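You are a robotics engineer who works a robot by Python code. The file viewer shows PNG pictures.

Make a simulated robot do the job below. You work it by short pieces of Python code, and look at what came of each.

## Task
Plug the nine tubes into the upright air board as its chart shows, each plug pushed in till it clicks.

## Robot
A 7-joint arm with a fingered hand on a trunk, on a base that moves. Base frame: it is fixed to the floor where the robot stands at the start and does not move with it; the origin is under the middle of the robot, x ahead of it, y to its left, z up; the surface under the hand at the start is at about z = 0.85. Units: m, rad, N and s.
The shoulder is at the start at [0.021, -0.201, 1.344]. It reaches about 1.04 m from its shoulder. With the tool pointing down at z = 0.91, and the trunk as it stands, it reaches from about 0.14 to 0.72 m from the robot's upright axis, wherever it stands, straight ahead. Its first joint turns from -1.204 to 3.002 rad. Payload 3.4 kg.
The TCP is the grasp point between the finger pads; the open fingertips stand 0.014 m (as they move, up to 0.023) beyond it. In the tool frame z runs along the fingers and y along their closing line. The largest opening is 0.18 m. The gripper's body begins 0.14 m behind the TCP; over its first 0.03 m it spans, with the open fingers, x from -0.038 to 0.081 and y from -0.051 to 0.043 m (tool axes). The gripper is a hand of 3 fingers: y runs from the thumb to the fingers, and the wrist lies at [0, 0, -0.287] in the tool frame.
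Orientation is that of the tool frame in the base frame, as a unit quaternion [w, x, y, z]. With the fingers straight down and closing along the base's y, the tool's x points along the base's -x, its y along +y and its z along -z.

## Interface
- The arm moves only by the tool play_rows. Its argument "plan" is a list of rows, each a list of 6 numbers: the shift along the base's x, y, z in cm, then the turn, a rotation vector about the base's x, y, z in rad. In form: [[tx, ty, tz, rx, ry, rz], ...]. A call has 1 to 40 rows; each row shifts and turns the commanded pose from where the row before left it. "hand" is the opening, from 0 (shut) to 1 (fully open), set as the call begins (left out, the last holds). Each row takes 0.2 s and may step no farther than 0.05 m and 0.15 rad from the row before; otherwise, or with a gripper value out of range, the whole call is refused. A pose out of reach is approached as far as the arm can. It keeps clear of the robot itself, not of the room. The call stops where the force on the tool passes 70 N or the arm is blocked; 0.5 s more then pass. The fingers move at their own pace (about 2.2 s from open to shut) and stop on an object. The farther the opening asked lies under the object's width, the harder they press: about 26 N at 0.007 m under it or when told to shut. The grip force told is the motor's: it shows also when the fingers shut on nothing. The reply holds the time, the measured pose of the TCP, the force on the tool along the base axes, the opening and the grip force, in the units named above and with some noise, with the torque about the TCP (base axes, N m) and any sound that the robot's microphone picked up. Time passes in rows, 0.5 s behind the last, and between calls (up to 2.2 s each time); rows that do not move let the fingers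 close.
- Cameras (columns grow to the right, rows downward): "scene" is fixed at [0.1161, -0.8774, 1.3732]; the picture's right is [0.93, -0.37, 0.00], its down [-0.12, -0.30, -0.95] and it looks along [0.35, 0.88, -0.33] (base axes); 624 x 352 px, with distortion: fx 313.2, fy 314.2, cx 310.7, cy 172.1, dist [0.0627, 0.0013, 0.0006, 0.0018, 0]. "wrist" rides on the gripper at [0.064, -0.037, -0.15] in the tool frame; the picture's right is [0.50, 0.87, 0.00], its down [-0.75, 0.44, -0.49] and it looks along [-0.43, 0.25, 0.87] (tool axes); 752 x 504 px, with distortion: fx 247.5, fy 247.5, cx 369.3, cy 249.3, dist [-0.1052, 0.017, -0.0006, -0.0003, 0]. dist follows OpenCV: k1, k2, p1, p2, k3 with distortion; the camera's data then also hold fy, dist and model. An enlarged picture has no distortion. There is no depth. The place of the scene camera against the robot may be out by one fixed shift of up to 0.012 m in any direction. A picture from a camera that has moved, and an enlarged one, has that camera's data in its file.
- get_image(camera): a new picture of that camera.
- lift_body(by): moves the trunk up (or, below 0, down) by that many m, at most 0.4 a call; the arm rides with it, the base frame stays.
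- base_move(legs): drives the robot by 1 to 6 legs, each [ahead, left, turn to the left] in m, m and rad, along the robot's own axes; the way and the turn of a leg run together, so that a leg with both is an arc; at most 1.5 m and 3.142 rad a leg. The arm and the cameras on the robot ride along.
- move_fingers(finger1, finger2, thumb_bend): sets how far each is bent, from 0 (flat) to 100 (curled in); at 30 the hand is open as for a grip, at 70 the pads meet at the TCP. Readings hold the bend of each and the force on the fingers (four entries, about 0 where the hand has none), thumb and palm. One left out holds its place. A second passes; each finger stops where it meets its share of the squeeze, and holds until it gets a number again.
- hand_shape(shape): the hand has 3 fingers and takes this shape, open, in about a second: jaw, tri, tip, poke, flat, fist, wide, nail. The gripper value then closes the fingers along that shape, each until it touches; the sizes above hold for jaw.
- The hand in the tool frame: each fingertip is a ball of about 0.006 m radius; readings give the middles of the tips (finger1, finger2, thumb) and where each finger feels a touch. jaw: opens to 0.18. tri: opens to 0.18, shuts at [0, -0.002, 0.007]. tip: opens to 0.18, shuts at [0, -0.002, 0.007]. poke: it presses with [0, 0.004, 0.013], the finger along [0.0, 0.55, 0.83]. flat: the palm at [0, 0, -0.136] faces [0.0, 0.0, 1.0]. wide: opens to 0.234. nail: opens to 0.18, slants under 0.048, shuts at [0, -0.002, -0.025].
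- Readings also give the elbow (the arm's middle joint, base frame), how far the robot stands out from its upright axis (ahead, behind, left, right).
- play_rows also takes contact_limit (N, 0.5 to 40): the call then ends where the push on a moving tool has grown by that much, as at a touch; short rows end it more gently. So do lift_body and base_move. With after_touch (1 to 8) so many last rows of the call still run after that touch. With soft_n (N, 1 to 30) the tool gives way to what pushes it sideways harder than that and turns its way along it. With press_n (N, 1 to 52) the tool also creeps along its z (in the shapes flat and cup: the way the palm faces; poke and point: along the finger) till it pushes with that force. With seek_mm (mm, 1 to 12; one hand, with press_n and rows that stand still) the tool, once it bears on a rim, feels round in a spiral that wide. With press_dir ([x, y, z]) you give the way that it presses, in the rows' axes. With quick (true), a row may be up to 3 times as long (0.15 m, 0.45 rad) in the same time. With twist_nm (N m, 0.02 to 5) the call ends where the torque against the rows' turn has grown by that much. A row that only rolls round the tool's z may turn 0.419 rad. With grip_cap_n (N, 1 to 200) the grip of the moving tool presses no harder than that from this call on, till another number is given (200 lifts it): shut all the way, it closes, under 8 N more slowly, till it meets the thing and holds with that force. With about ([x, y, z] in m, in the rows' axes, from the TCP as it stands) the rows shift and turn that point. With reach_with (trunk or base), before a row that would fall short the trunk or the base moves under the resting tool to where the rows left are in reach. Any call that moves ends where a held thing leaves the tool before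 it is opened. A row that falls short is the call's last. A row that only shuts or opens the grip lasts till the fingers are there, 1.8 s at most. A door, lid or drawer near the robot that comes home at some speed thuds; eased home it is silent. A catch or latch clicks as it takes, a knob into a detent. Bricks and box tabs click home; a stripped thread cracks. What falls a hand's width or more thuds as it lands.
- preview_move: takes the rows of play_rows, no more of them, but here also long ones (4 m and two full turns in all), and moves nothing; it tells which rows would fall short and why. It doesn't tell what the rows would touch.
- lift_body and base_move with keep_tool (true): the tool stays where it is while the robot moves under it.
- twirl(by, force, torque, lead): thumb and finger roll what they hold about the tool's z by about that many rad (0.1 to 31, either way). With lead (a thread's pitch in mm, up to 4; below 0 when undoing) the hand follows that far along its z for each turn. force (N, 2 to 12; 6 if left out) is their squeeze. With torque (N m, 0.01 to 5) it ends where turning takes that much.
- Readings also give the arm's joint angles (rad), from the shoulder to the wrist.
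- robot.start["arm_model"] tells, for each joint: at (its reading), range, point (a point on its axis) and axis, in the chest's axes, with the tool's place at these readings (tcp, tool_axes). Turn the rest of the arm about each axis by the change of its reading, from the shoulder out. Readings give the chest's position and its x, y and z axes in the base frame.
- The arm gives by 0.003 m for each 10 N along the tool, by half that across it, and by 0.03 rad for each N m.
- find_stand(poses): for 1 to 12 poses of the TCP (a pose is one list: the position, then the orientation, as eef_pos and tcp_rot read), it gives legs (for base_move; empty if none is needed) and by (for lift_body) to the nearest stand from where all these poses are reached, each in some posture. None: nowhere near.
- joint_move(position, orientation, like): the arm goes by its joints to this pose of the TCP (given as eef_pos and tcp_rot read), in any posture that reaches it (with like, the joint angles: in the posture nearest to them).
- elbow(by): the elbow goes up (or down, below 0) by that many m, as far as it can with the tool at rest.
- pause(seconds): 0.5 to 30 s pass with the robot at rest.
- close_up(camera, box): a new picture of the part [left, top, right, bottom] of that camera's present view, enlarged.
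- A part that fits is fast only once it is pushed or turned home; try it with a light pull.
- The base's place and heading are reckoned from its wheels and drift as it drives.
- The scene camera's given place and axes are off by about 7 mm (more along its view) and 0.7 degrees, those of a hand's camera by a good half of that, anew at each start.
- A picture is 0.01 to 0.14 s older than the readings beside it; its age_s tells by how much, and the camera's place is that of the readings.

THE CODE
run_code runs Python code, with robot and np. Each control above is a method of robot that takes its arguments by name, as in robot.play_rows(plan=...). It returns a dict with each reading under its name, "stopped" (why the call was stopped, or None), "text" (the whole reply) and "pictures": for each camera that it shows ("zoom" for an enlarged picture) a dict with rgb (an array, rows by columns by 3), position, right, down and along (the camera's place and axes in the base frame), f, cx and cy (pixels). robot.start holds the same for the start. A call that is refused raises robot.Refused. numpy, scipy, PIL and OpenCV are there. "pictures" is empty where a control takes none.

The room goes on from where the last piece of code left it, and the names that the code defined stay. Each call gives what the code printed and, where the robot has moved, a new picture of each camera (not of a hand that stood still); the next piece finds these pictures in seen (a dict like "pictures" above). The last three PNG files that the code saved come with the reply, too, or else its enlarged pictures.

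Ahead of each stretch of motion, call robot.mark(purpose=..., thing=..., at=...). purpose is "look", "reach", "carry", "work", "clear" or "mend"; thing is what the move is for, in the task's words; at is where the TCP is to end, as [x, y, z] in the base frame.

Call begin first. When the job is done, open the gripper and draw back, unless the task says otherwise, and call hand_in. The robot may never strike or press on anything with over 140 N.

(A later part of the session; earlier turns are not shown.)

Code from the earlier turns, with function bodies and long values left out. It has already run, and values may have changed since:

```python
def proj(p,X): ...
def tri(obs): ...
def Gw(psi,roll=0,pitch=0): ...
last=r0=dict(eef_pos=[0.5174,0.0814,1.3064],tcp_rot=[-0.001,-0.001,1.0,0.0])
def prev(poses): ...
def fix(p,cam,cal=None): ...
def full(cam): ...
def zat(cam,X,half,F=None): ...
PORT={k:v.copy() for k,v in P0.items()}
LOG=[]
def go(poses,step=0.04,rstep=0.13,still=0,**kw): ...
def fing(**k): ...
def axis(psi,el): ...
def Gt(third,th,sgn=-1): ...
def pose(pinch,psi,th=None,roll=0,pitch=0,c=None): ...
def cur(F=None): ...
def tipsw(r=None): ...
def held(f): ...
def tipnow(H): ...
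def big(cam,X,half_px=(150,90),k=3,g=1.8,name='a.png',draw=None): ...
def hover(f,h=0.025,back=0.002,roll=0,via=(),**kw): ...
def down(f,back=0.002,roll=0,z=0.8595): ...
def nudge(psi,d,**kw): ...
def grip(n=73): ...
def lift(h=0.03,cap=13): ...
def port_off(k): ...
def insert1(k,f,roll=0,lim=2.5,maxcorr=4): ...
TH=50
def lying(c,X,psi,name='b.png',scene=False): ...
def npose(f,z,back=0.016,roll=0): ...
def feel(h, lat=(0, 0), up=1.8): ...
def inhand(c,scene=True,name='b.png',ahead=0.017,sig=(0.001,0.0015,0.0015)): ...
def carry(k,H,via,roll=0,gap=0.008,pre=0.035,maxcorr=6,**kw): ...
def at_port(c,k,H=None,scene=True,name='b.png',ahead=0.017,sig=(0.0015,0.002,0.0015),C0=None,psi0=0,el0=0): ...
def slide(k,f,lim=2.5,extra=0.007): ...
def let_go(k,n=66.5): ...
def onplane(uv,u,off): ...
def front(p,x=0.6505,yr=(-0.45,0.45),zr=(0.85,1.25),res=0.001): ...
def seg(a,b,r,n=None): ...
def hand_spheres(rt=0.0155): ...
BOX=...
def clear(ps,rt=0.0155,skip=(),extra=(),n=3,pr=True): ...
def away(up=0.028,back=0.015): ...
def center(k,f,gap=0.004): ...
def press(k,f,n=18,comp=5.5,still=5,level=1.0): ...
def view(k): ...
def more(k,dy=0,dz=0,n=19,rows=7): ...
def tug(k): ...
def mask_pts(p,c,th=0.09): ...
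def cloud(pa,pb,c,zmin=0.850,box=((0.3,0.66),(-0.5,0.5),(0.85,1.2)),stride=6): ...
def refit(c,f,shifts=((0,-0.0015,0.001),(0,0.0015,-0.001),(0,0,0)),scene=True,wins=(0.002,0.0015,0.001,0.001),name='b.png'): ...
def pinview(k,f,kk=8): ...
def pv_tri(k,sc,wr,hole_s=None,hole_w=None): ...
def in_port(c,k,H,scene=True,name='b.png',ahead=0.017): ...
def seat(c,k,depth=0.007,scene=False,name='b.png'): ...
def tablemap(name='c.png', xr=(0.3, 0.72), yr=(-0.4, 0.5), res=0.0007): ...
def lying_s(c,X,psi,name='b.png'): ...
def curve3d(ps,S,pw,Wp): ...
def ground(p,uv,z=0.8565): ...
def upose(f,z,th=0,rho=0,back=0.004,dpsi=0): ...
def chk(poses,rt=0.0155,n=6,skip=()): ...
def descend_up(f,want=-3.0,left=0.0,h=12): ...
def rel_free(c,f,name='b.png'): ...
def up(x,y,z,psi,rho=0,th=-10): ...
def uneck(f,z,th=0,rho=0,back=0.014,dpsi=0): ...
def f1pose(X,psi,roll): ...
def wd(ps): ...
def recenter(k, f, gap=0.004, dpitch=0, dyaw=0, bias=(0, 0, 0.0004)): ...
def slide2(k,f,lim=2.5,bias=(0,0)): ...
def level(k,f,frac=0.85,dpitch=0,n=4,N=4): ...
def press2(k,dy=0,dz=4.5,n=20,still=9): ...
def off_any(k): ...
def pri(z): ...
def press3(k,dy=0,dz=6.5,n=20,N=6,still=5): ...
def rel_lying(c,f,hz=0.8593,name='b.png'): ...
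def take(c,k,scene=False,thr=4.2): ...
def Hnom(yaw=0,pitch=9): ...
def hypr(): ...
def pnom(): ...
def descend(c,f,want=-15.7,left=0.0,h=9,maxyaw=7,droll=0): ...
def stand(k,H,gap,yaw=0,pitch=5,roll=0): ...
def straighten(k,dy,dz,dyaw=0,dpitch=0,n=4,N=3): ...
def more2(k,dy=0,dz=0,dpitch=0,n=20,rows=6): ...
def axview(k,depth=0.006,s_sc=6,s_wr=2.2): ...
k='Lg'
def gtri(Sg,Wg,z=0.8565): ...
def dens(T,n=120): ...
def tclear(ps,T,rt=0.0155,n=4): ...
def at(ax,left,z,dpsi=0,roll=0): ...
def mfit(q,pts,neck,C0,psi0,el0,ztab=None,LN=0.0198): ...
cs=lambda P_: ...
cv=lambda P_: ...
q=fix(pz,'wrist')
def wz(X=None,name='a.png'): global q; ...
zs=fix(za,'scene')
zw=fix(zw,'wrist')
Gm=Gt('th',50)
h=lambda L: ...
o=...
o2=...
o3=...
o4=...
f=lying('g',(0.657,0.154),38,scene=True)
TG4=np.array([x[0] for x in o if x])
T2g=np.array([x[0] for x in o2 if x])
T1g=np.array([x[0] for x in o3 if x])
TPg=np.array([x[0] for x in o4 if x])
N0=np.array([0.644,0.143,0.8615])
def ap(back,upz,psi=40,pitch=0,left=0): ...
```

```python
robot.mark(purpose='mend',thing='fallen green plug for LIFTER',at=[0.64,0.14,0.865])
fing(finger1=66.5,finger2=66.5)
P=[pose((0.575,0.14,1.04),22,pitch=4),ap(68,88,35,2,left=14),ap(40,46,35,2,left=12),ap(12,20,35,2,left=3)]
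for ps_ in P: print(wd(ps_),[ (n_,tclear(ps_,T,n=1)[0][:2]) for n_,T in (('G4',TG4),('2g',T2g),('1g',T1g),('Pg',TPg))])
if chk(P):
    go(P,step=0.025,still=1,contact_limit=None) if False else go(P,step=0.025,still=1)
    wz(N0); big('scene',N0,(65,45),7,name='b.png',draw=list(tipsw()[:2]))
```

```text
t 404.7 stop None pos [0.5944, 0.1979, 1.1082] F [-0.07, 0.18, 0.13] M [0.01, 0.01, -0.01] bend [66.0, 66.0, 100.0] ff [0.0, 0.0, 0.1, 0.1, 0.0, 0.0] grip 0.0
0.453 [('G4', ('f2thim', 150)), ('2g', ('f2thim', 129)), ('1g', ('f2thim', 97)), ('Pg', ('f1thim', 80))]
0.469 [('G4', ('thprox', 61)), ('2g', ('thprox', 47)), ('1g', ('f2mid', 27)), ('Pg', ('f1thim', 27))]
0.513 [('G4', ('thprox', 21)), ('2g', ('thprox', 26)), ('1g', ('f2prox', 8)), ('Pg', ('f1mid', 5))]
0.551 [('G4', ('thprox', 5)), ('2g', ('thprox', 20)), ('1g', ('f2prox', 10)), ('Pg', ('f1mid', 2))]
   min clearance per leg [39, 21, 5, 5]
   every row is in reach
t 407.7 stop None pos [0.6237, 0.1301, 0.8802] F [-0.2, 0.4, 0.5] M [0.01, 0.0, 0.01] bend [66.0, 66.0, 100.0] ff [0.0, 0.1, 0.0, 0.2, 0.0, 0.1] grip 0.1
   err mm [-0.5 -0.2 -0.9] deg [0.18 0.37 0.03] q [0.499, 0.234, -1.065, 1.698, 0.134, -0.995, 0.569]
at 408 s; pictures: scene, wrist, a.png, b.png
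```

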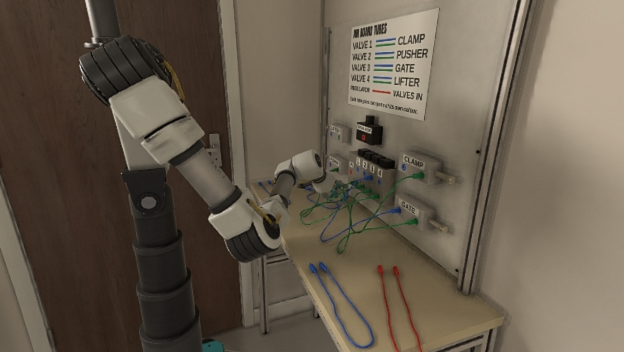

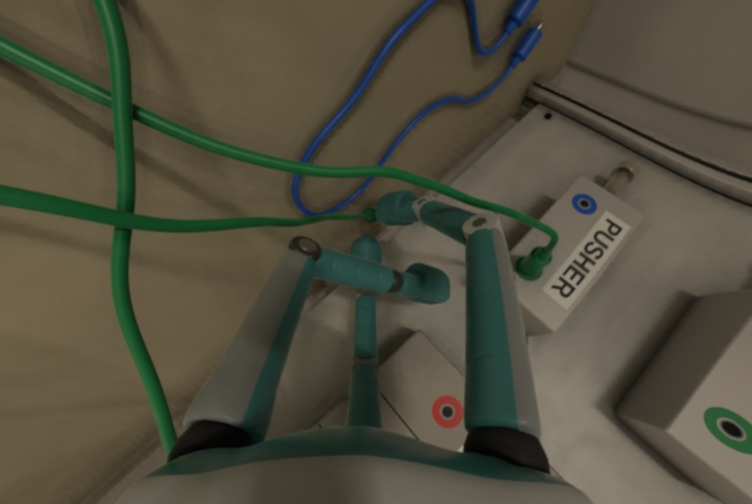

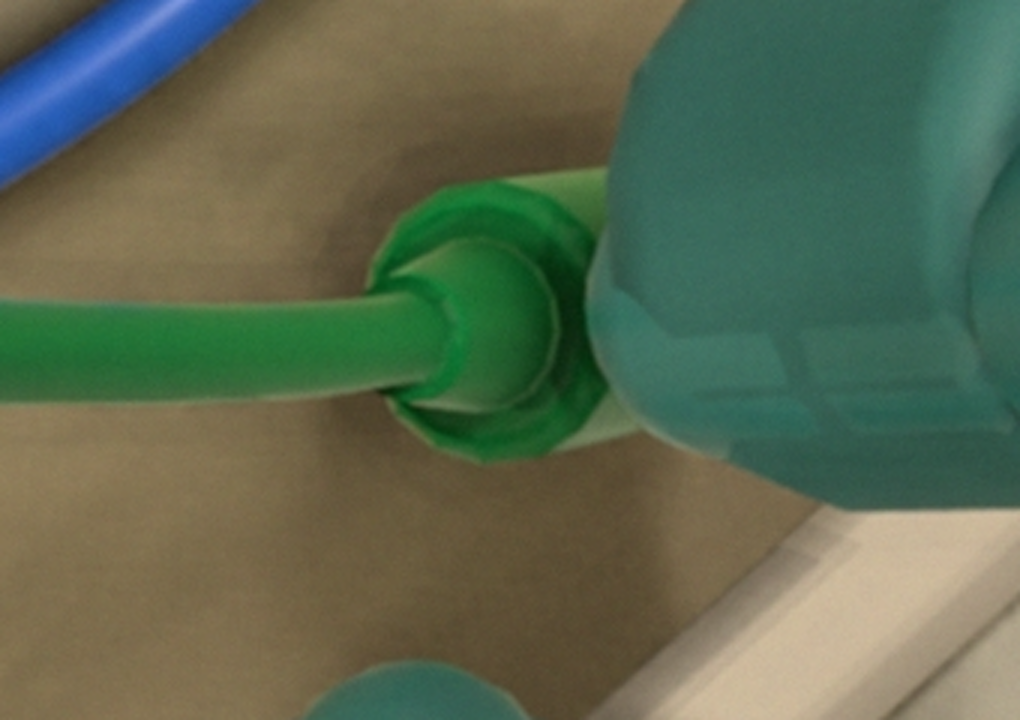

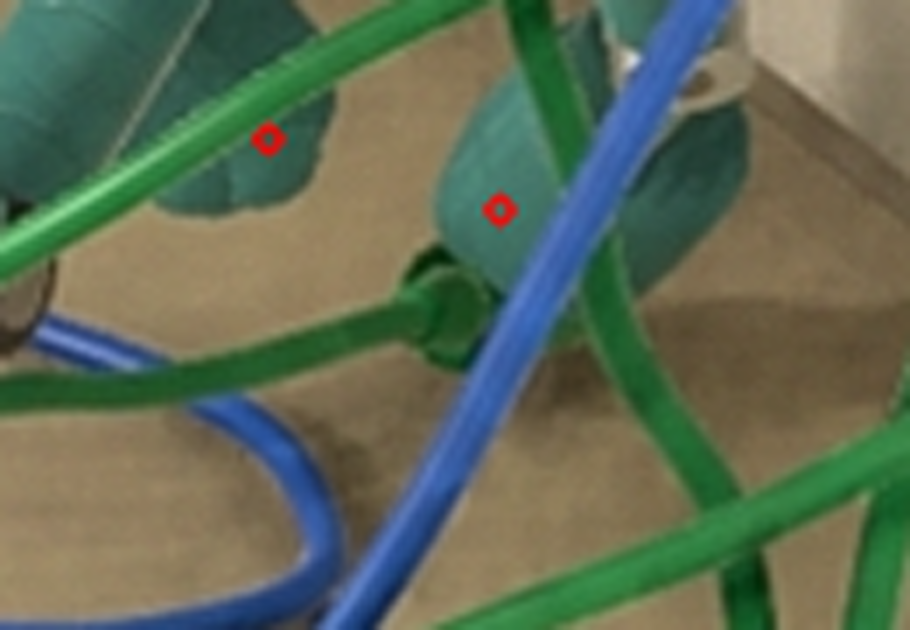

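```python
cv=lambda P_: (np.array(P_,float)+0.5)/3-0.5+[240,130]
pw_=pnom()
g=mfit(q,cv([(368,290),(375,255),(400,215),(450,186),(500,180),(560,172),(605,168),(392,405),(430,445),(485,463),(550,455),(635,432)]),cv((412,340)),f['C'],40,-10,ztab=0.850)
print(g,'pinch rel',(Gw(g['psi']).T@(pw_-g['C'])*1000).round(1))
psz=fix(zat('scene',N0,0.02),'scene'); u,v=proj(psz,N0)[0].astype(int)
for t in (0.0115,0.0198,-0.012): print((proj(psz,g['C']-g['a']*t)[0]-[u-65,v-45]+0.5)*7, g['C']-g['a']*t)
cs=lambda P_:(np.array(P_,float)+0.5)/7-0.5+[u-65,v-45]
for s_,w_ in (((455,306),(490,321)),((415,313),(412,340))):
    o_=tri([(psz,cs(s_)),(q,cv(w_))]); print(o_)
```

```text
res [-0.8  0.5  1.3  0.5 -0.4  0.1 -0.3 -0.7  0.2 -0.1  0.4  0.3 -0.1 -0.6  0.3]
{'C': array([0.6534, 0.1533, 0.8592]), 'psi': np.float64(32.65814502116589), 'el': np.float64(-13.931023150948926), 'a': array([ 0.8171,  0.5238, -0.2408])} pinch rel [-26.   -1.   21.4]
[444.8118 299.8375] [0.644  0.1473 0.862 ]
[401.9217 308.1188] [0.6372 0.1429 0.864 ]
[563.7427 276.8741] [0.6632 0.1596 0.8563]
(array([0.6456, 0.1479, 0.8609]), [0.000157825824497407, 0.00015782582449724682])
(array([0.6389, 0.1432, 0.8631]), [2.8911833352186105e-05, 2.8911833352163557e-05])
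at 408 s; pictures: 2368_zoom.png
```

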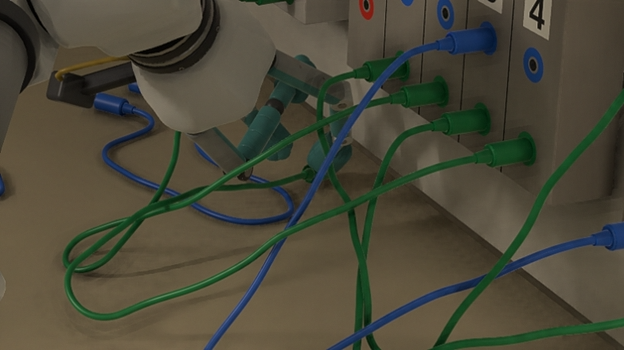

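```python
tgt=pose((0.6425,0.146,0.866),34,pitch=2,c=np.array([0,0.0078,0.0072])); clear(tgt)
p,R=cur(); go([tgt],step=0.008)
print(pnom())
wz(np.array([0.642,0.146,0.863])); big('scene',N0,(65,45),7,name='b.png',draw=list(tipsw()[:2]));
```

```text
clear [(11, 'valve', 'f2prox'), (14, '1gtube', 'f2prox'), (25, '1gplug', 'f2prox')]
t 408.9 stop None pos [0.6341, 0.1394, 0.8644] F [0.2, -0.9, -0.3] M [-0.02, -0.01, -0.03] bend [66.0, 66.0, 100.0] ff [0.0, 0.0, 0.0, 0.0, 0.0, 0.0] grip 0.1
   err mm [-0.8 -1.2 -0.8] deg [-0.21 -0.26  0.25] q [0.499, 0.199, -1.068, 1.62, 0.101, -0.951, 0.576]
[0.6417 0.1448 0.8653]
at 409 s; pictures: scene, wrist, a.png, b.png
```

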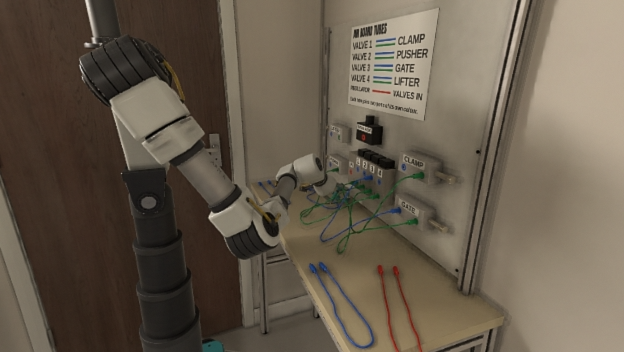

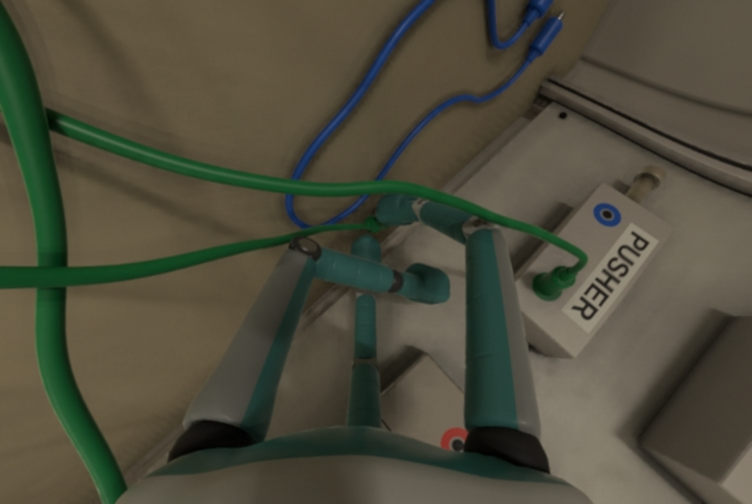

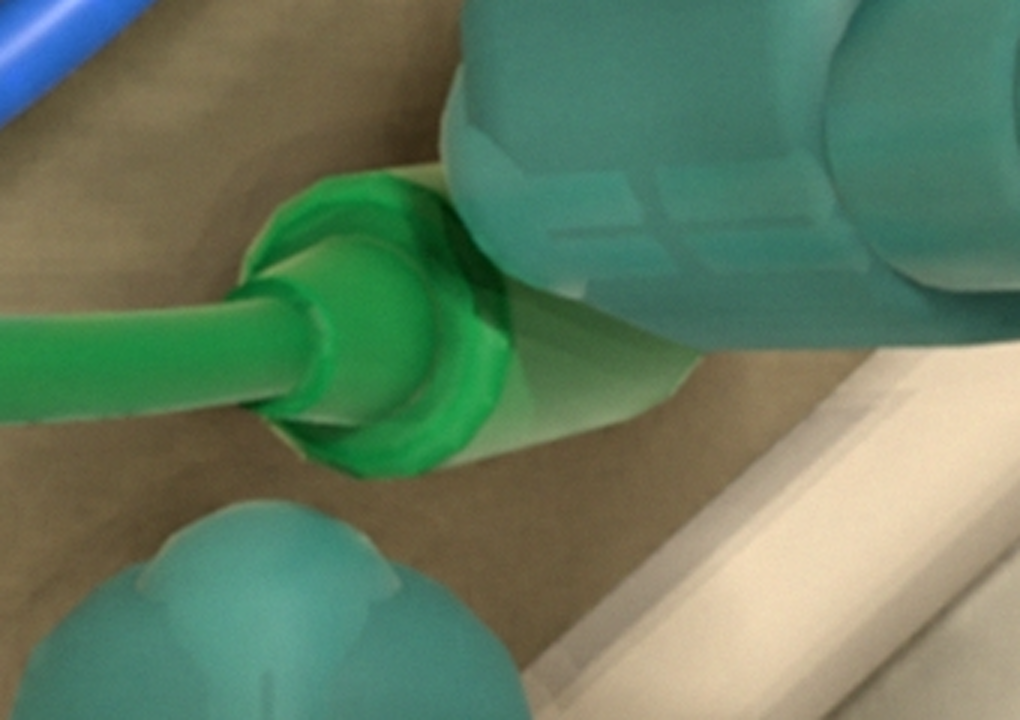

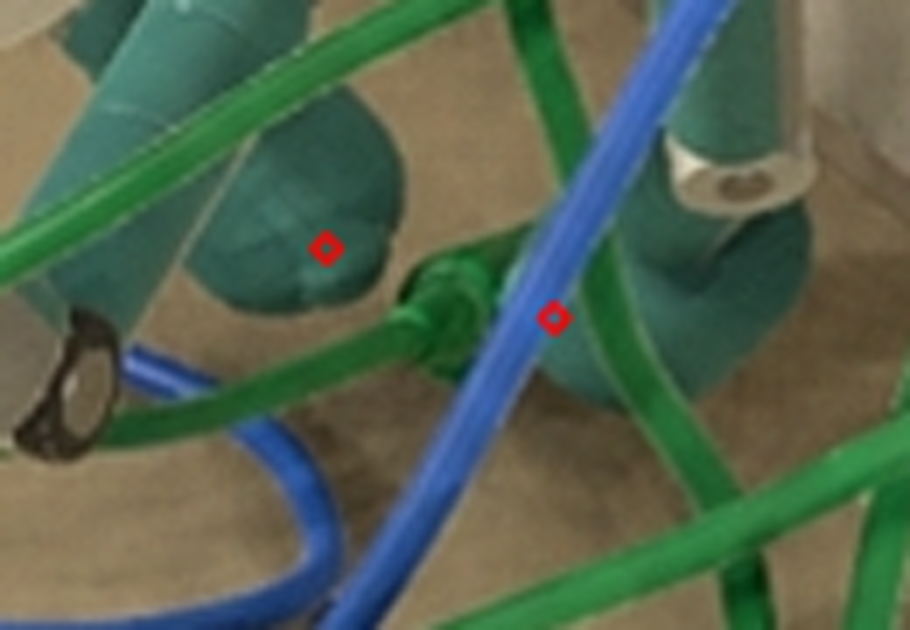

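```python
pw_=pnom()
g=mfit(q,cv([(240,285),(245,255),(278,207),(325,178),(385,170),(440,163),(270,425),(305,460),(355,478),(400,478),(450,465),(540,440),(630,415),(672,392),(697,358)]),cv((278,350)),g['C'],34,-10,ztab=0.850)
print(g)
p,R=cur(); ct=p+R@np.array([0,0.0033,0.0057]); G=Gw(34)
for t in (0.012,0.0198): print('mfit',(G.T@(g['C']-g['a']*t-ct)*1000).round(1))
psz=fix(zat('scene',N0,0.02),'scene')
for s_,w_ in (((452,317),(372,322)),((410,332),(278,350))):
    o_=tri([(psz,cs(s_)),(q,cv(w_))]); print('tri',(G.T@(o_[0]-ct)*1000).round(1),o_[1])
```

```text
res [-0.5  0.9  0.8  0.5 -0.5 -0.6  0.1  0.7 -0.3 -0.6 -0.5 -0.5 -0.2  0.7  0.4 -1.  -0.8  0.2]
{'C': array([0.6508, 0.1522, 0.8585]), 'psi': np.float64(32.76252357327456), 'el': np.float64(-10.51010447228256), 'a': array([ 0.8268,  0.5321, -0.1824])}
mfit [ 4.   1.4 -2.2]
mfit [-3.7  1.5 -0.8]
tri [ 8.   0.4 -3.5] [0.0005663489567386842, 0.000566348956738776]
tri [-0.5  0.2 -1.9] [0.0004931463409469818, 0.0004931463409470202]
at 409 s; pictures: 2383_zoom.png
```

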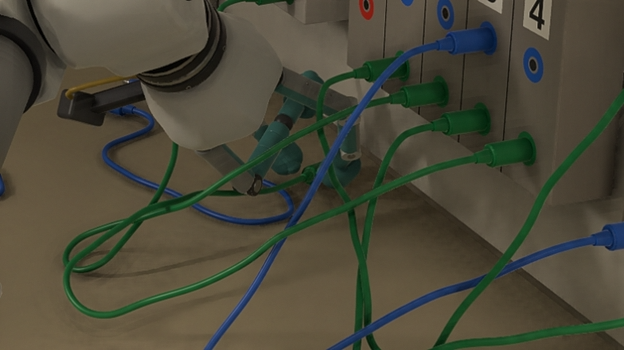

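```python
nudge(34,[-2.7,1.1,-0.8]); p,R=cur(); ct=p+R@np.array([0,0.0033,0.0057])
for t in (0.012,0.0198): print('mfit',(G.T@(g['C']-g['a']*t-ct)*1000).round(1))
def mode():
    r=last; T=r.get('touch')
    if not(T and T[0] and T[1]): print('   no touch'); return
    tp_=np.array(r['fingertips'][:2])*1000; tc=np.array(T[:2])*1000; off=(Gt('th',50).T@(tc-tp_).T).T
    print('   MODE ff',r['finger forces'][:2],'sep %.1f'%np.linalg.norm(tp_[0]-tp_[1]),'y %.1f %.1f'%(tp_[0,1],tp_[1,1]),'fw %.1f up %.1f'%(off[:,0].mean(),off[:,2].mean()),'lat %.1f'%((tc[0,0]-tc[1,0])/2))
```

```text
t 409.6 stop None pos [0.6313, 0.1391, 0.864] F [-0.5, -0.5, -0.5] M [-0.02, -0.01, 0.01] bend [66.0, 66.0, 100.0] ff [0.1, 0.1, 0.0, 0.0, 0.1, 0.1] grip 0.0
mfit [ 6.1  1.4 -2. ]
mfit [-1.5  1.6 -0.5]
at 410 s; pictures: scene, wrist
```

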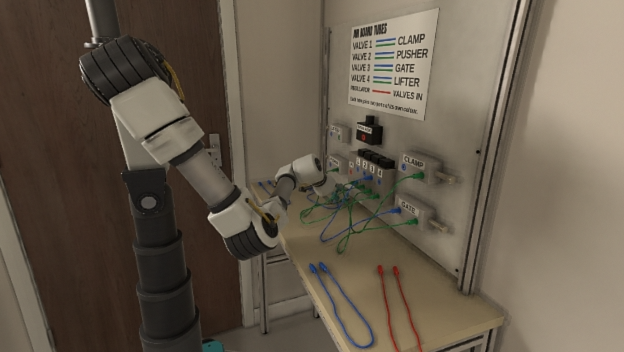

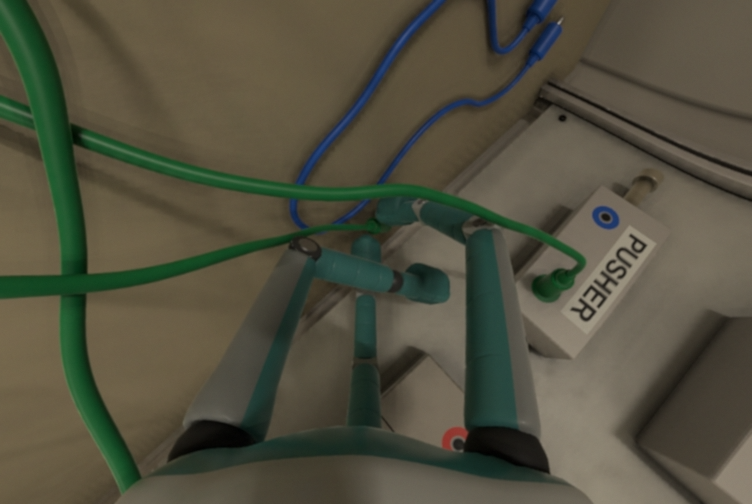

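```python
nudge(34,[-1.0,1.0,-0.2]); p,R=cur(); ct=p+R@np.array([0,0.0033,0.0057])
for t in (0.012,0.0198): print('mfit',(G.T@(g['C']-g['a']*t-ct)*1000).round(1))
grip(73); mode()
wz(np.array([0.642,0.146,0.863])); big('scene',N0,(65,45),7,name='b.png',draw=list(tipsw()[:2]));
```

```text
t 410.1 stop None pos [0.63, 0.1383, 0.8635] F [0.0, 0.8, 0.2] M [-0.01, -0.01, 0.02] bend [66.0, 66.0, 100.0] ff [0.0, 0.0, 0.0, 0.0, 0.0, 0.0] grip 0.0
mfit [ 6.6 -0.  -2.3]
mfit [-1.   0.1 -0.9]
t 411.1 stop None pos [0.6304, 0.138, 0.8649] F [0.28, -0.23, 1.58] M [-0.01, -0.01, -0.03] bend [71.0, 71.0, 100.0] ff [0.1, 0.1, 0.0, 0.1, 0.1, 0.0] grip 0.1
   tips [[0.0031, -0.0005, 0.0039], [-0.003, 0.0007, 0.0041]] [0.8623 0.863 ]
   no touch
at 411 s; pictures: scene, wrist, a.png, b.png
```

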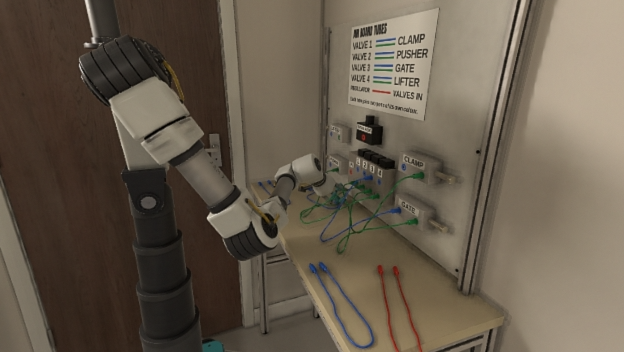

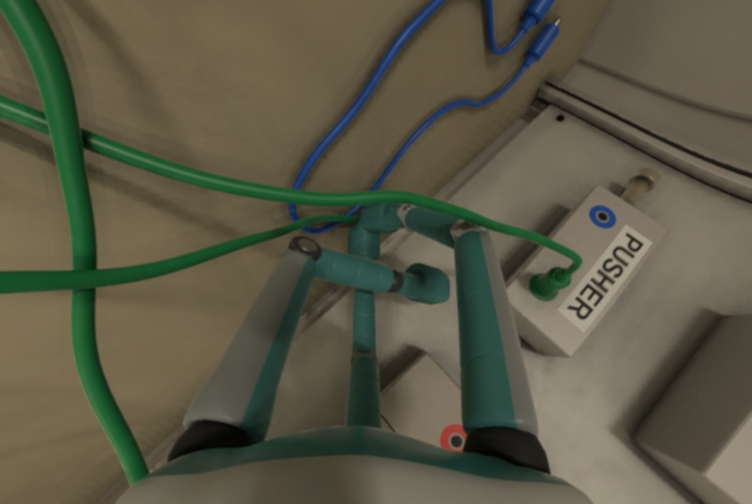

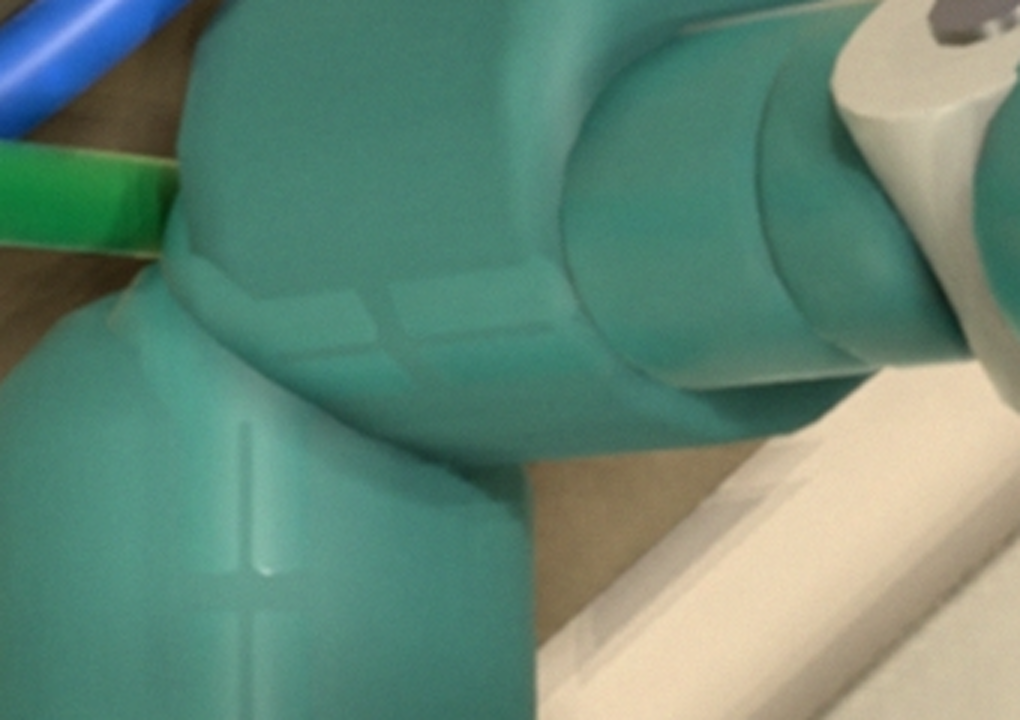

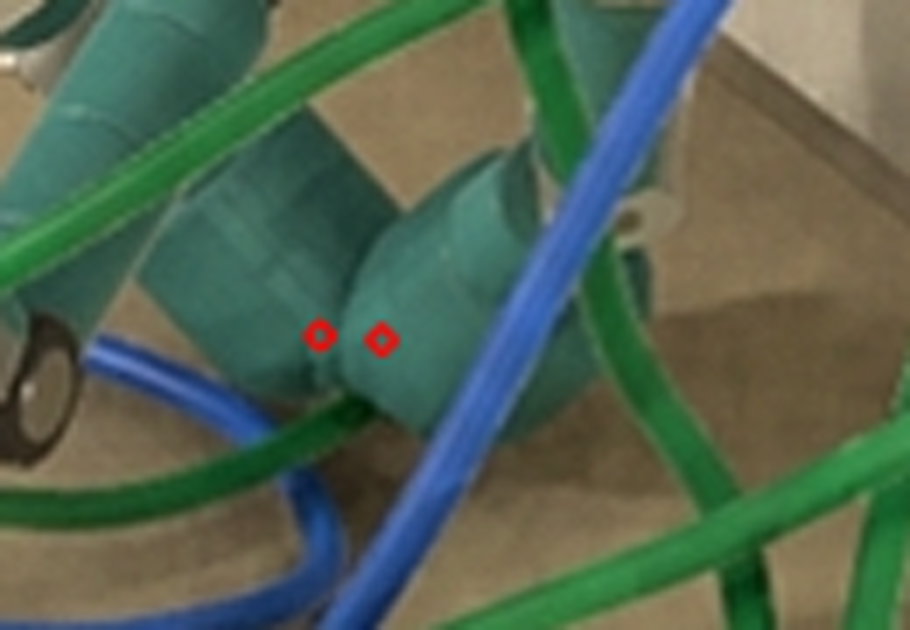

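```python
fing(finger1=67,finger2=67); print(last['fingertips'][:2])
wz(np.array([0.642,0.146,0.863])); big('scene',N0,(65,45),7,name='b.png',draw=list(tipsw()[:2]));
```

```text
t 412.1 stop None pos [0.6302, 0.1389, 0.8635] F [-0.09, 0.0, 0.88] M [-0.01, 0.0, 0.0] bend [67.0, 67.0, 100.0] ff [0.0, 0.0, 0.0, 0.0, 0.0, 0.0] grip 0.0
[[0.0122, 0.0071, 0.0082], [-0.0109, 0.0073, 0.0065]]
at 412 s; pictures: scene, wrist, a.png, b.png
```

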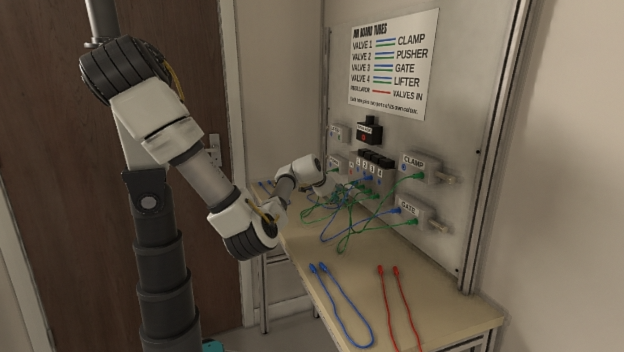

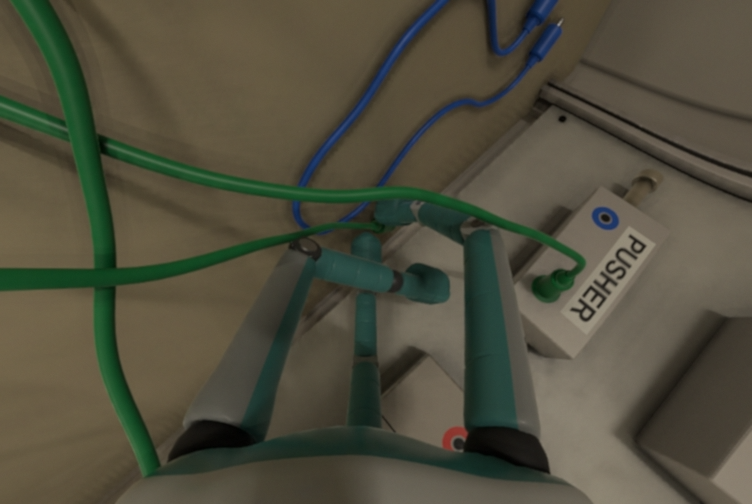

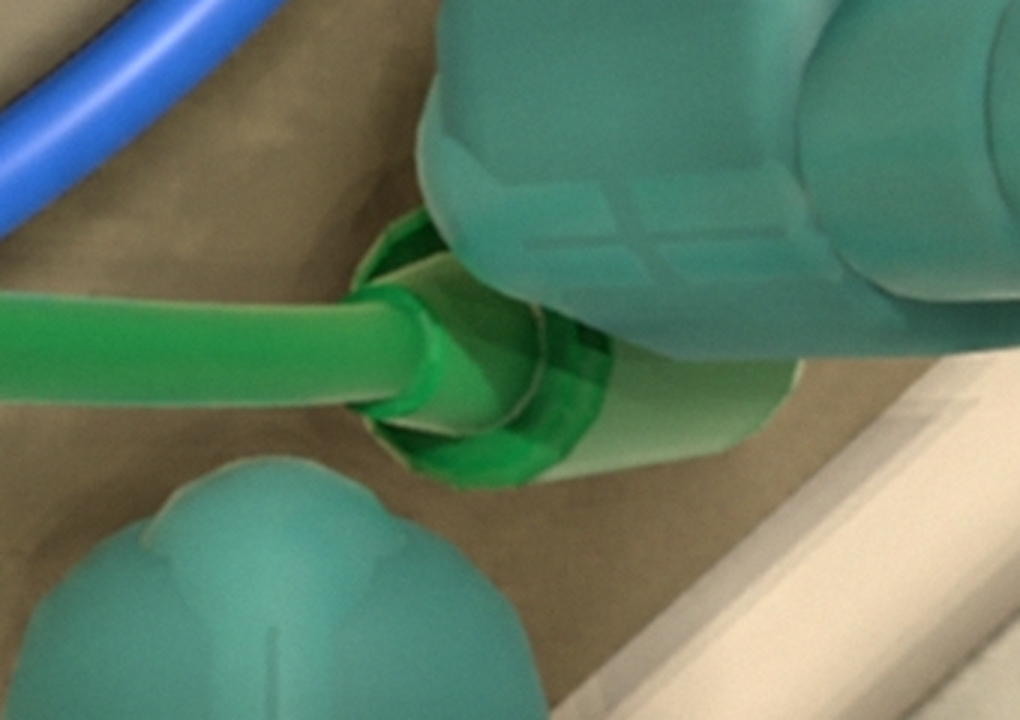

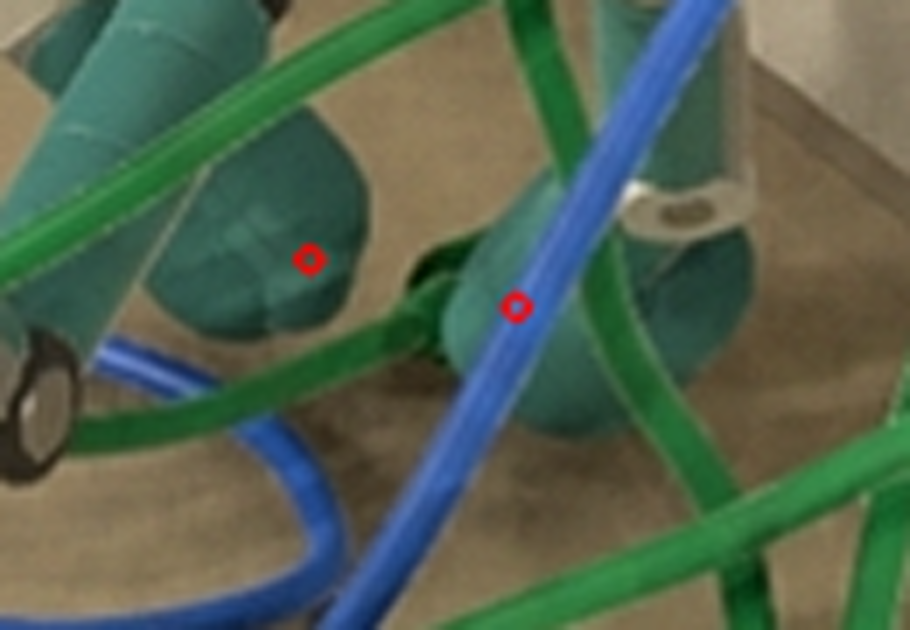

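```python
g=mfit(q,cv([(352,287),(360,262),(385,228),(425,208),(365,425),(412,470),(465,490),(520,487),(620,468),(725,450),(765,425),(795,385),(803,362)]),cv((388,350)),g['C'],34,-10,ztab=None)
print(g)
def qtool(q):  # tool pose that belongs to a wrist picture (before its calibration fix)
    return cur()
p,R=cur(); ct=p+R@np.array([0,0.0033,0.0057]); print('pose',p)
for t in (0.012,0.0198): print('mfit',(G.T@(g['C']-g['a']*t-ct)*1000).round(1))
psz=fix(zat('scene',N0,0.02),'scene')
for s_,w_ in (((455+13,303-20),(480,343)),((408+13,330-20),(388,350))):
    o_=tri([(psz,cs(s_)),(q,cv(w_))]); print('tri',(G.T@(o_[0]-ct)*1000).round(1),o_[1])
print('tips in wrist crop',(proj(q,tipsw()[:2])-[240,130]+0.5)*3)
for i in range(4): print(cur()[0])
```

```text
res [ 0.1  0.9  0.7 -1.9  0.9 -0.1 -0.3 -0.2 -0.8  0.   0.1  0.4  0.2 -0.7  0.2]
{'C': array([0.6544, 0.1554, 0.8608]), 'psi': np.float64(30.89484076964801), 'el': np.float64(-8.243681602091844), 'a': array([ 0.8492,  0.5082, -0.1434])}
pose [0.6311 0.1386 0.8649]
mfit [10.4  1.6 -1.1]
mfit [2.7 2.  0. ]
tri [14.4  0.5 -2.3] [0.00030469422699641553, 0.0003046942269965463]
tri [ 5.9  0.7 -1.7] [6.093788246835746e-05, 6.0937882468422056e-05]
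tips in wrist crop [[557.859  165.0277]
 [275.5453 632.4698]]
[0.6311 0.1386 0.8649]
[0.6311 0.1386 0.8649]
[0.6311 0.1386 0.8649]
[0.6311 0.1386 0.8649]
at 412 s; pictures: 2406_zoom.png
```

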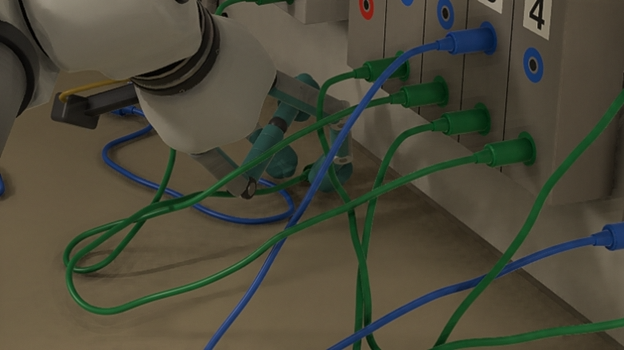

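```python
nudge(33,[4.6,1.3,-1.3])
wz(np.array([0.645,0.148,0.862])); big('scene',N0,(65,45),7,name='b.png',draw=list(tipsw()[:2]));
```

```text
t 412.9 stop None pos [0.6332, 0.1424, 0.8629] F [0.4, 0.4, 0.9] M [0.01, 0.03, 0.01] bend [67.0, 67.0, 100.0] ff [0.0, 0.0, 0.0, 0.0, 0.0, 0.0] grip 0.0
at 413 s; pictures: scene, wrist, a.png, b.png
```

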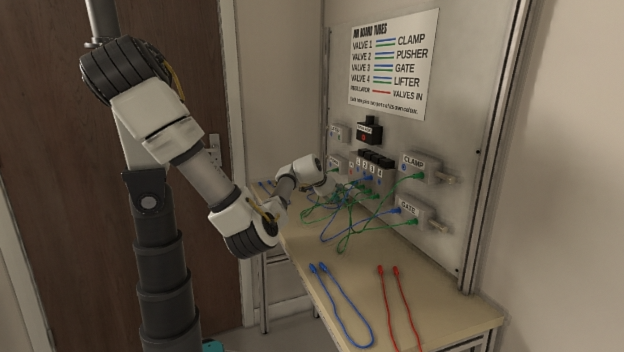

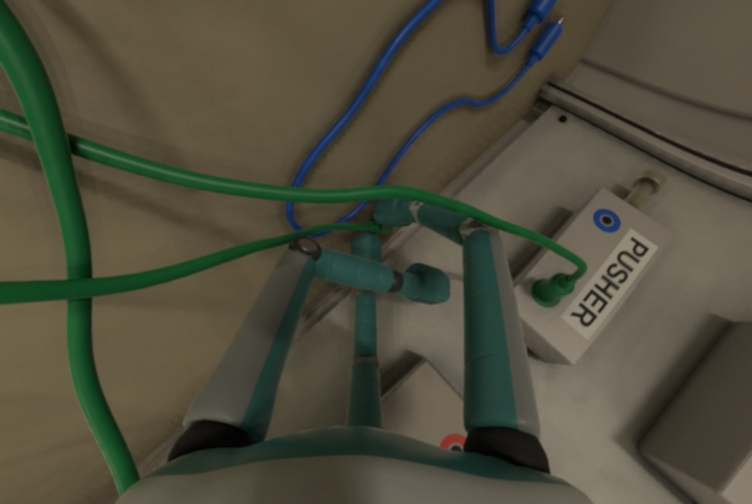

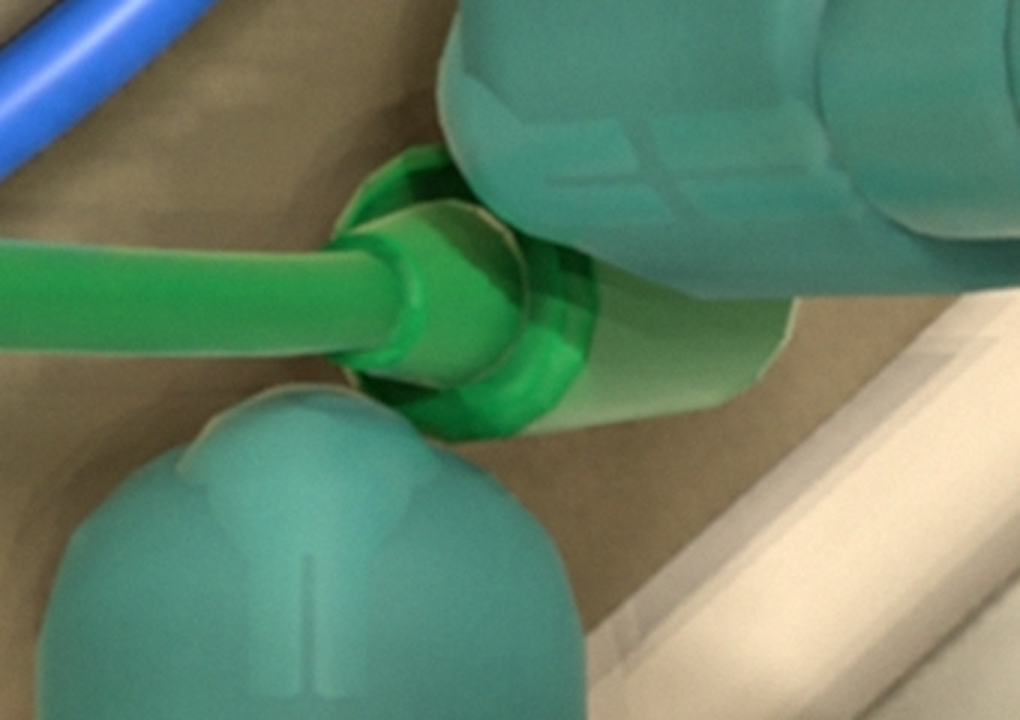

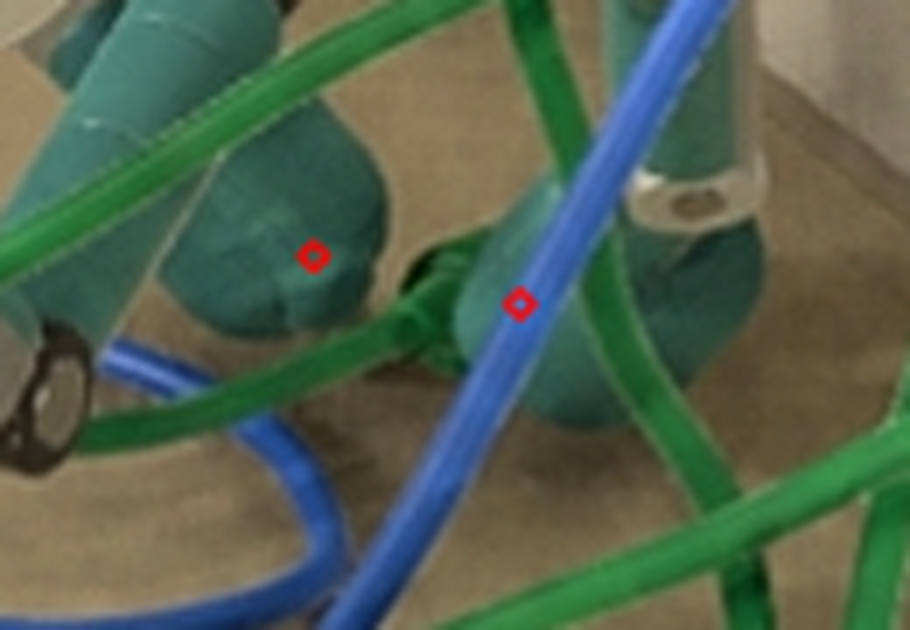

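```python
g=mfit(q,cv([(335,232),(360,185),(408,150),(442,143),(345,370),(450,442),(510,437),(620,420),(720,404),(760,380),(788,340),(796,302)]),cv((375,302)),g['C'],34,-10,ztab=None)
print(g)
p,R=cur(); ct=p+R@np.array([0,0.0033,0.0057]); print('pose',p)
for t in (0.012,0.0198): print('mfit',(G.T@(g['C']-g['a']*t-ct)*1000).round(1))
psz=fix(zat('scene',N0,0.02),'scene')
for s_,w_ in (((453+3,308-17),(465,293)),((410+3,330-17),(375,302))):
    o_=tri([(psz,cs(s_)),(q,cv(w_))]); print('tri',(G.T@(o_[0]-ct)*1000).round(1),o_[1])
```

```text
res [ 0.8  1.1  0.1 -1.4  1.  -0.7 -1.2 -1.   0.3  1.1  0.8 -0.6 -1.4 -0.7]
{'C': array([0.6537, 0.1571, 0.8597]), 'psi': np.float64(30.033665783425423), 'el': np.float64(-8.450511038889184), 'a': array([ 0.8563,  0.4951, -0.147 ])}
pose [0.634  0.1433 0.8629]
mfit [ 5.8  1.2 -0. ]
mfit [-1.9  1.7  1.1]
tri [10.1 -0.2 -1.6] [0.00021710113712986476, 0.00021710113713005236]
tri [ 2.3  0.  -0.9] [2.9825197286714563e-05, 2.9825197286639573e-05]
at 413 s; pictures: 2421_zoom.png
```

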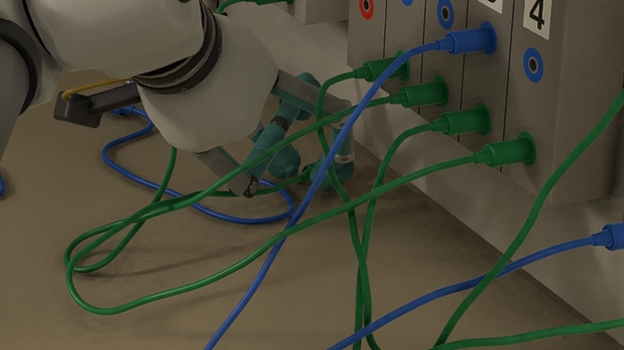

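```python
grip(73); mode()
wz(np.array([0.645,0.148,0.862])); big('scene',N0,(65,45),7,name='b.png',draw=list(tipsw()[:2]));
```

```text
t 413.9 stop None pos [0.633, 0.1427, 0.8629] F [0.24, -0.04, -0.05] M [-0.03, 0.03, -0.04] bend [70.0, 70.0, 100.0] ff [5.7, 4.9, 0.0, 0.0, 0.0, 0.0] grip 5.2
   extra {'touch': [[0.0023, 0.0037, 0.008], [-0.0029, 0.0031, 0.0075], None]}
   tips [[0.007, 0.0031, 0.0062], [-0.0072, 0.0036, 0.0058]] [0.861  0.8617]
   MODE ff [5.7, 4.9] sep 14.2 y 3.1 3.6 fw 1.4 up -1.1 lat 2.6
at 414 s; pictures: scene, wrist, a.png, b.png
```

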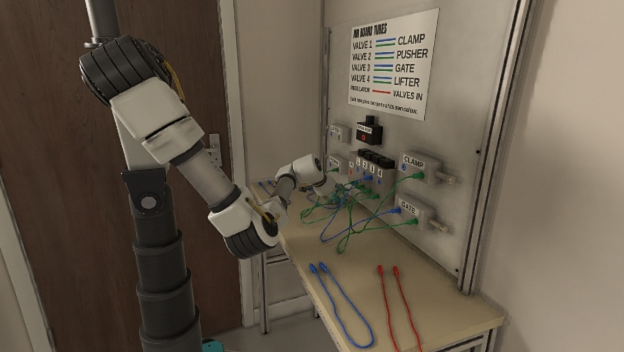

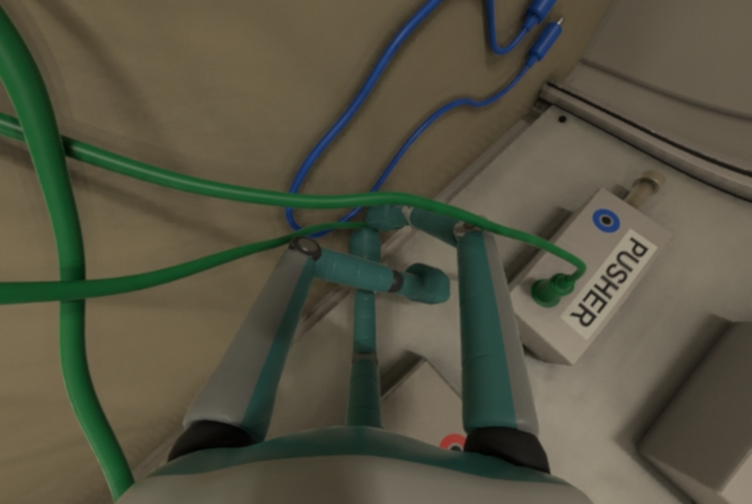

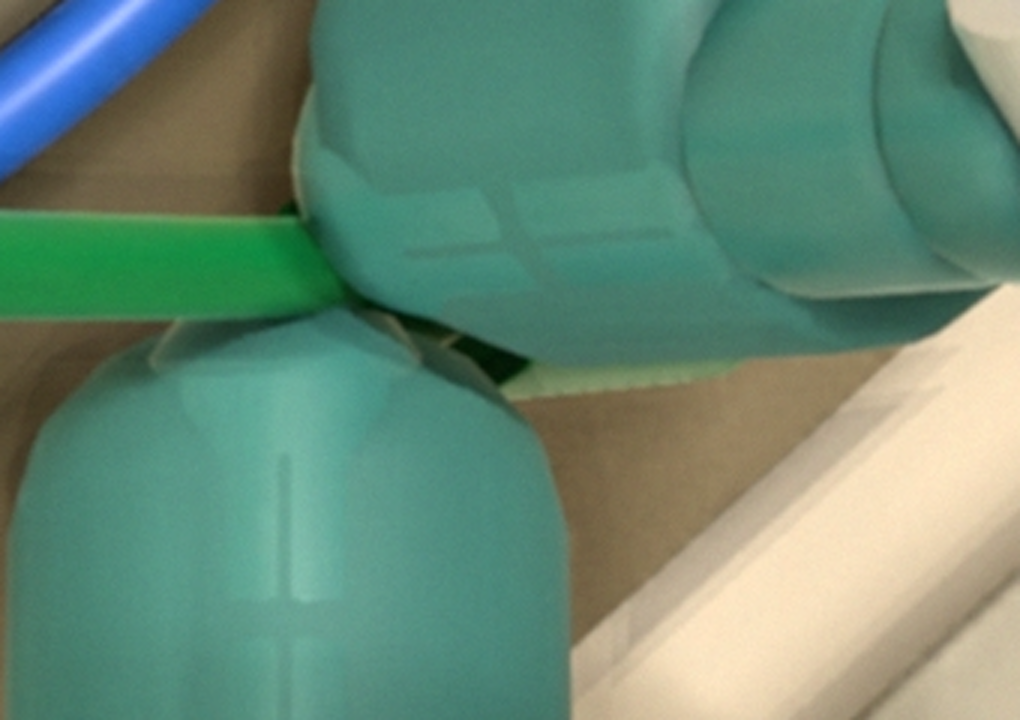

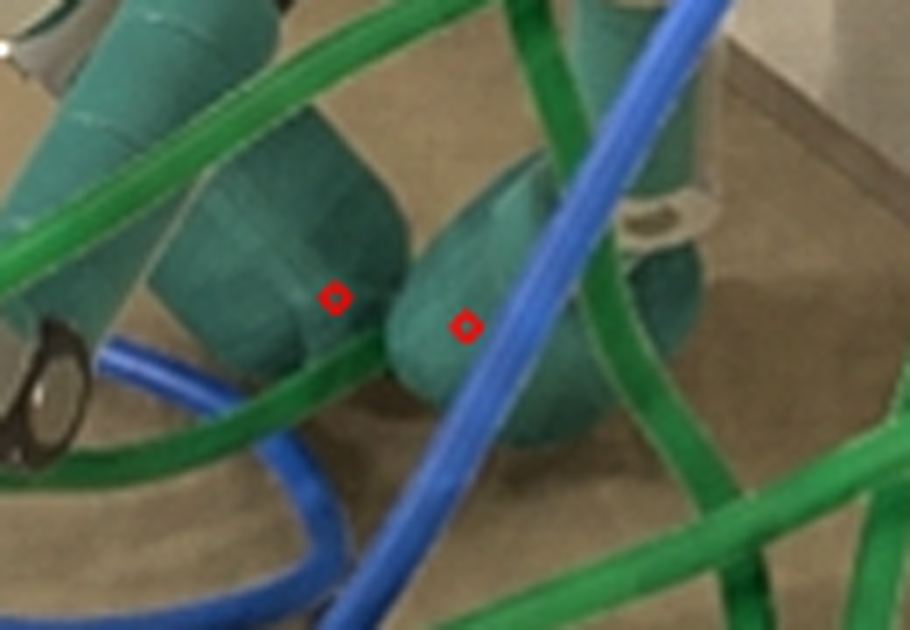

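```python
def occl(ps,X,cam=None,rt=0.008):
    S_,names=hand_spheres(rt); p,R=ps; W=p+S_[:,:3]@R.T; o=np.array(ps_scene if cam is None else cam); v=X-o; L=np.linalg.norm(v); v=v/L
    t=np.clip((W-o)@v,0,L); d=np.linalg.norm(W-o-t[:,None]*v,axis=1)-S_[:,3]; i=d.argmin(); return round(d[i]*1000),names[i]
ps_scene=fix(full('scene'),'scene')['position']
Hn=dict(a=Gt('th',TH)@axis(0,0)); N_=np.array([0,0.0033,0.0057])+Gt('th',TH)@np.array([0,0,-0.001]); Hn['C']=N_+Hn['a']*0.0195; Hn['tip']=N_+Hn['a']*0.0415
back=[ap(14,24,34,2,left=4),ap(42,48,34,2,left=12),ap(68,90,32,2,left=14)]
for roll in (-70,-50,-30,0,30,50,70):
    st=stand(k,Hn,0.01,yaw=0,pitch=0,roll=roll)
    t=prev(back+[pose((0.565,0.15,1.04),15,roll=roll*0.8),st])['text']
    print(roll,wd(st),'occl pin',occl(st,PORT[k]-[0.012,0,0]),'body',occl(st,PORT[k]-[0.026,0,0]),t.split('\n')[0][:200]); clear(stand(k,Hn,-0.018,yaw=0,pitch=0,roll=roll),rt=0.008)
```

```text
-70 0.698 occl pin (26, 'f2thim') body (14, 'f2dist') would fall short: row 5 (row 5: joint 2, 6 at its end (1 is at the shoulder); short by 0.032 m and 0.122 rad; no clear posture reaches the last pose from here; it does with the base 0.071 m ahead and 
   clear [(13, 'L', 'f1thim'), (42, 'Lrod', 'thtip'), (63, 'board', 'f1thim')]
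-50 0.659 occl pin (24, 'f2thim') body (12, 'f2thim') would fall short: row 5 (row 5: joint 2, 6 at its end (1 is at the shoulder); short by 0.017 m and 0.052 rad; the last pose is in reach with the trunk moved by -0.15 m; with reach_with the robot looks
   clear [(13, 'L', 'f1thim'), (53, 'Lrod', 'thtip'), (63, 'board', 'f1thim')]
-30 0.611 occl pin (21, 'f2thim') body (10, 'f2thim') every row is in reach
   clear [(13, 'L', 'f1thim'), (63, 'board', 'f1thim'), (67, 'Lrod', 'f1mid')]
0 0.536 occl pin (19, 'f2thim') body (7, 'f2thim') every row is in reach
   clear [(13, 'L', 'f1thim'), (63, 'board', 'f1thim'), (71, 'valve', 'f2thim')]
30 0.474 occl pin (19, 'f2thim') body (6, 'f2thim') every row is in reach
   clear [(13, 'L', 'f1thim'), (62, 'valve', 'f2mid'), (63, 'board', 'f1thim')]
50 0.452 occl pin (19, 'thtip') body (9, 'f2thim') every row is in reach
   clear [(13, 'L', 'f1thim'), (52, 'valve', 'f2mid'), (63, 'board', 'f1thim')]
70 0.454 occl pin (0, 'thtip') body (-5, 'thtip') every row is in reach
   clear [(13, 'L', 'f1thim'), (48, 'valve', 'f2mid'), (60, 'reg', 'thtip')]
at 414 s; pictures: scene, wrist
```

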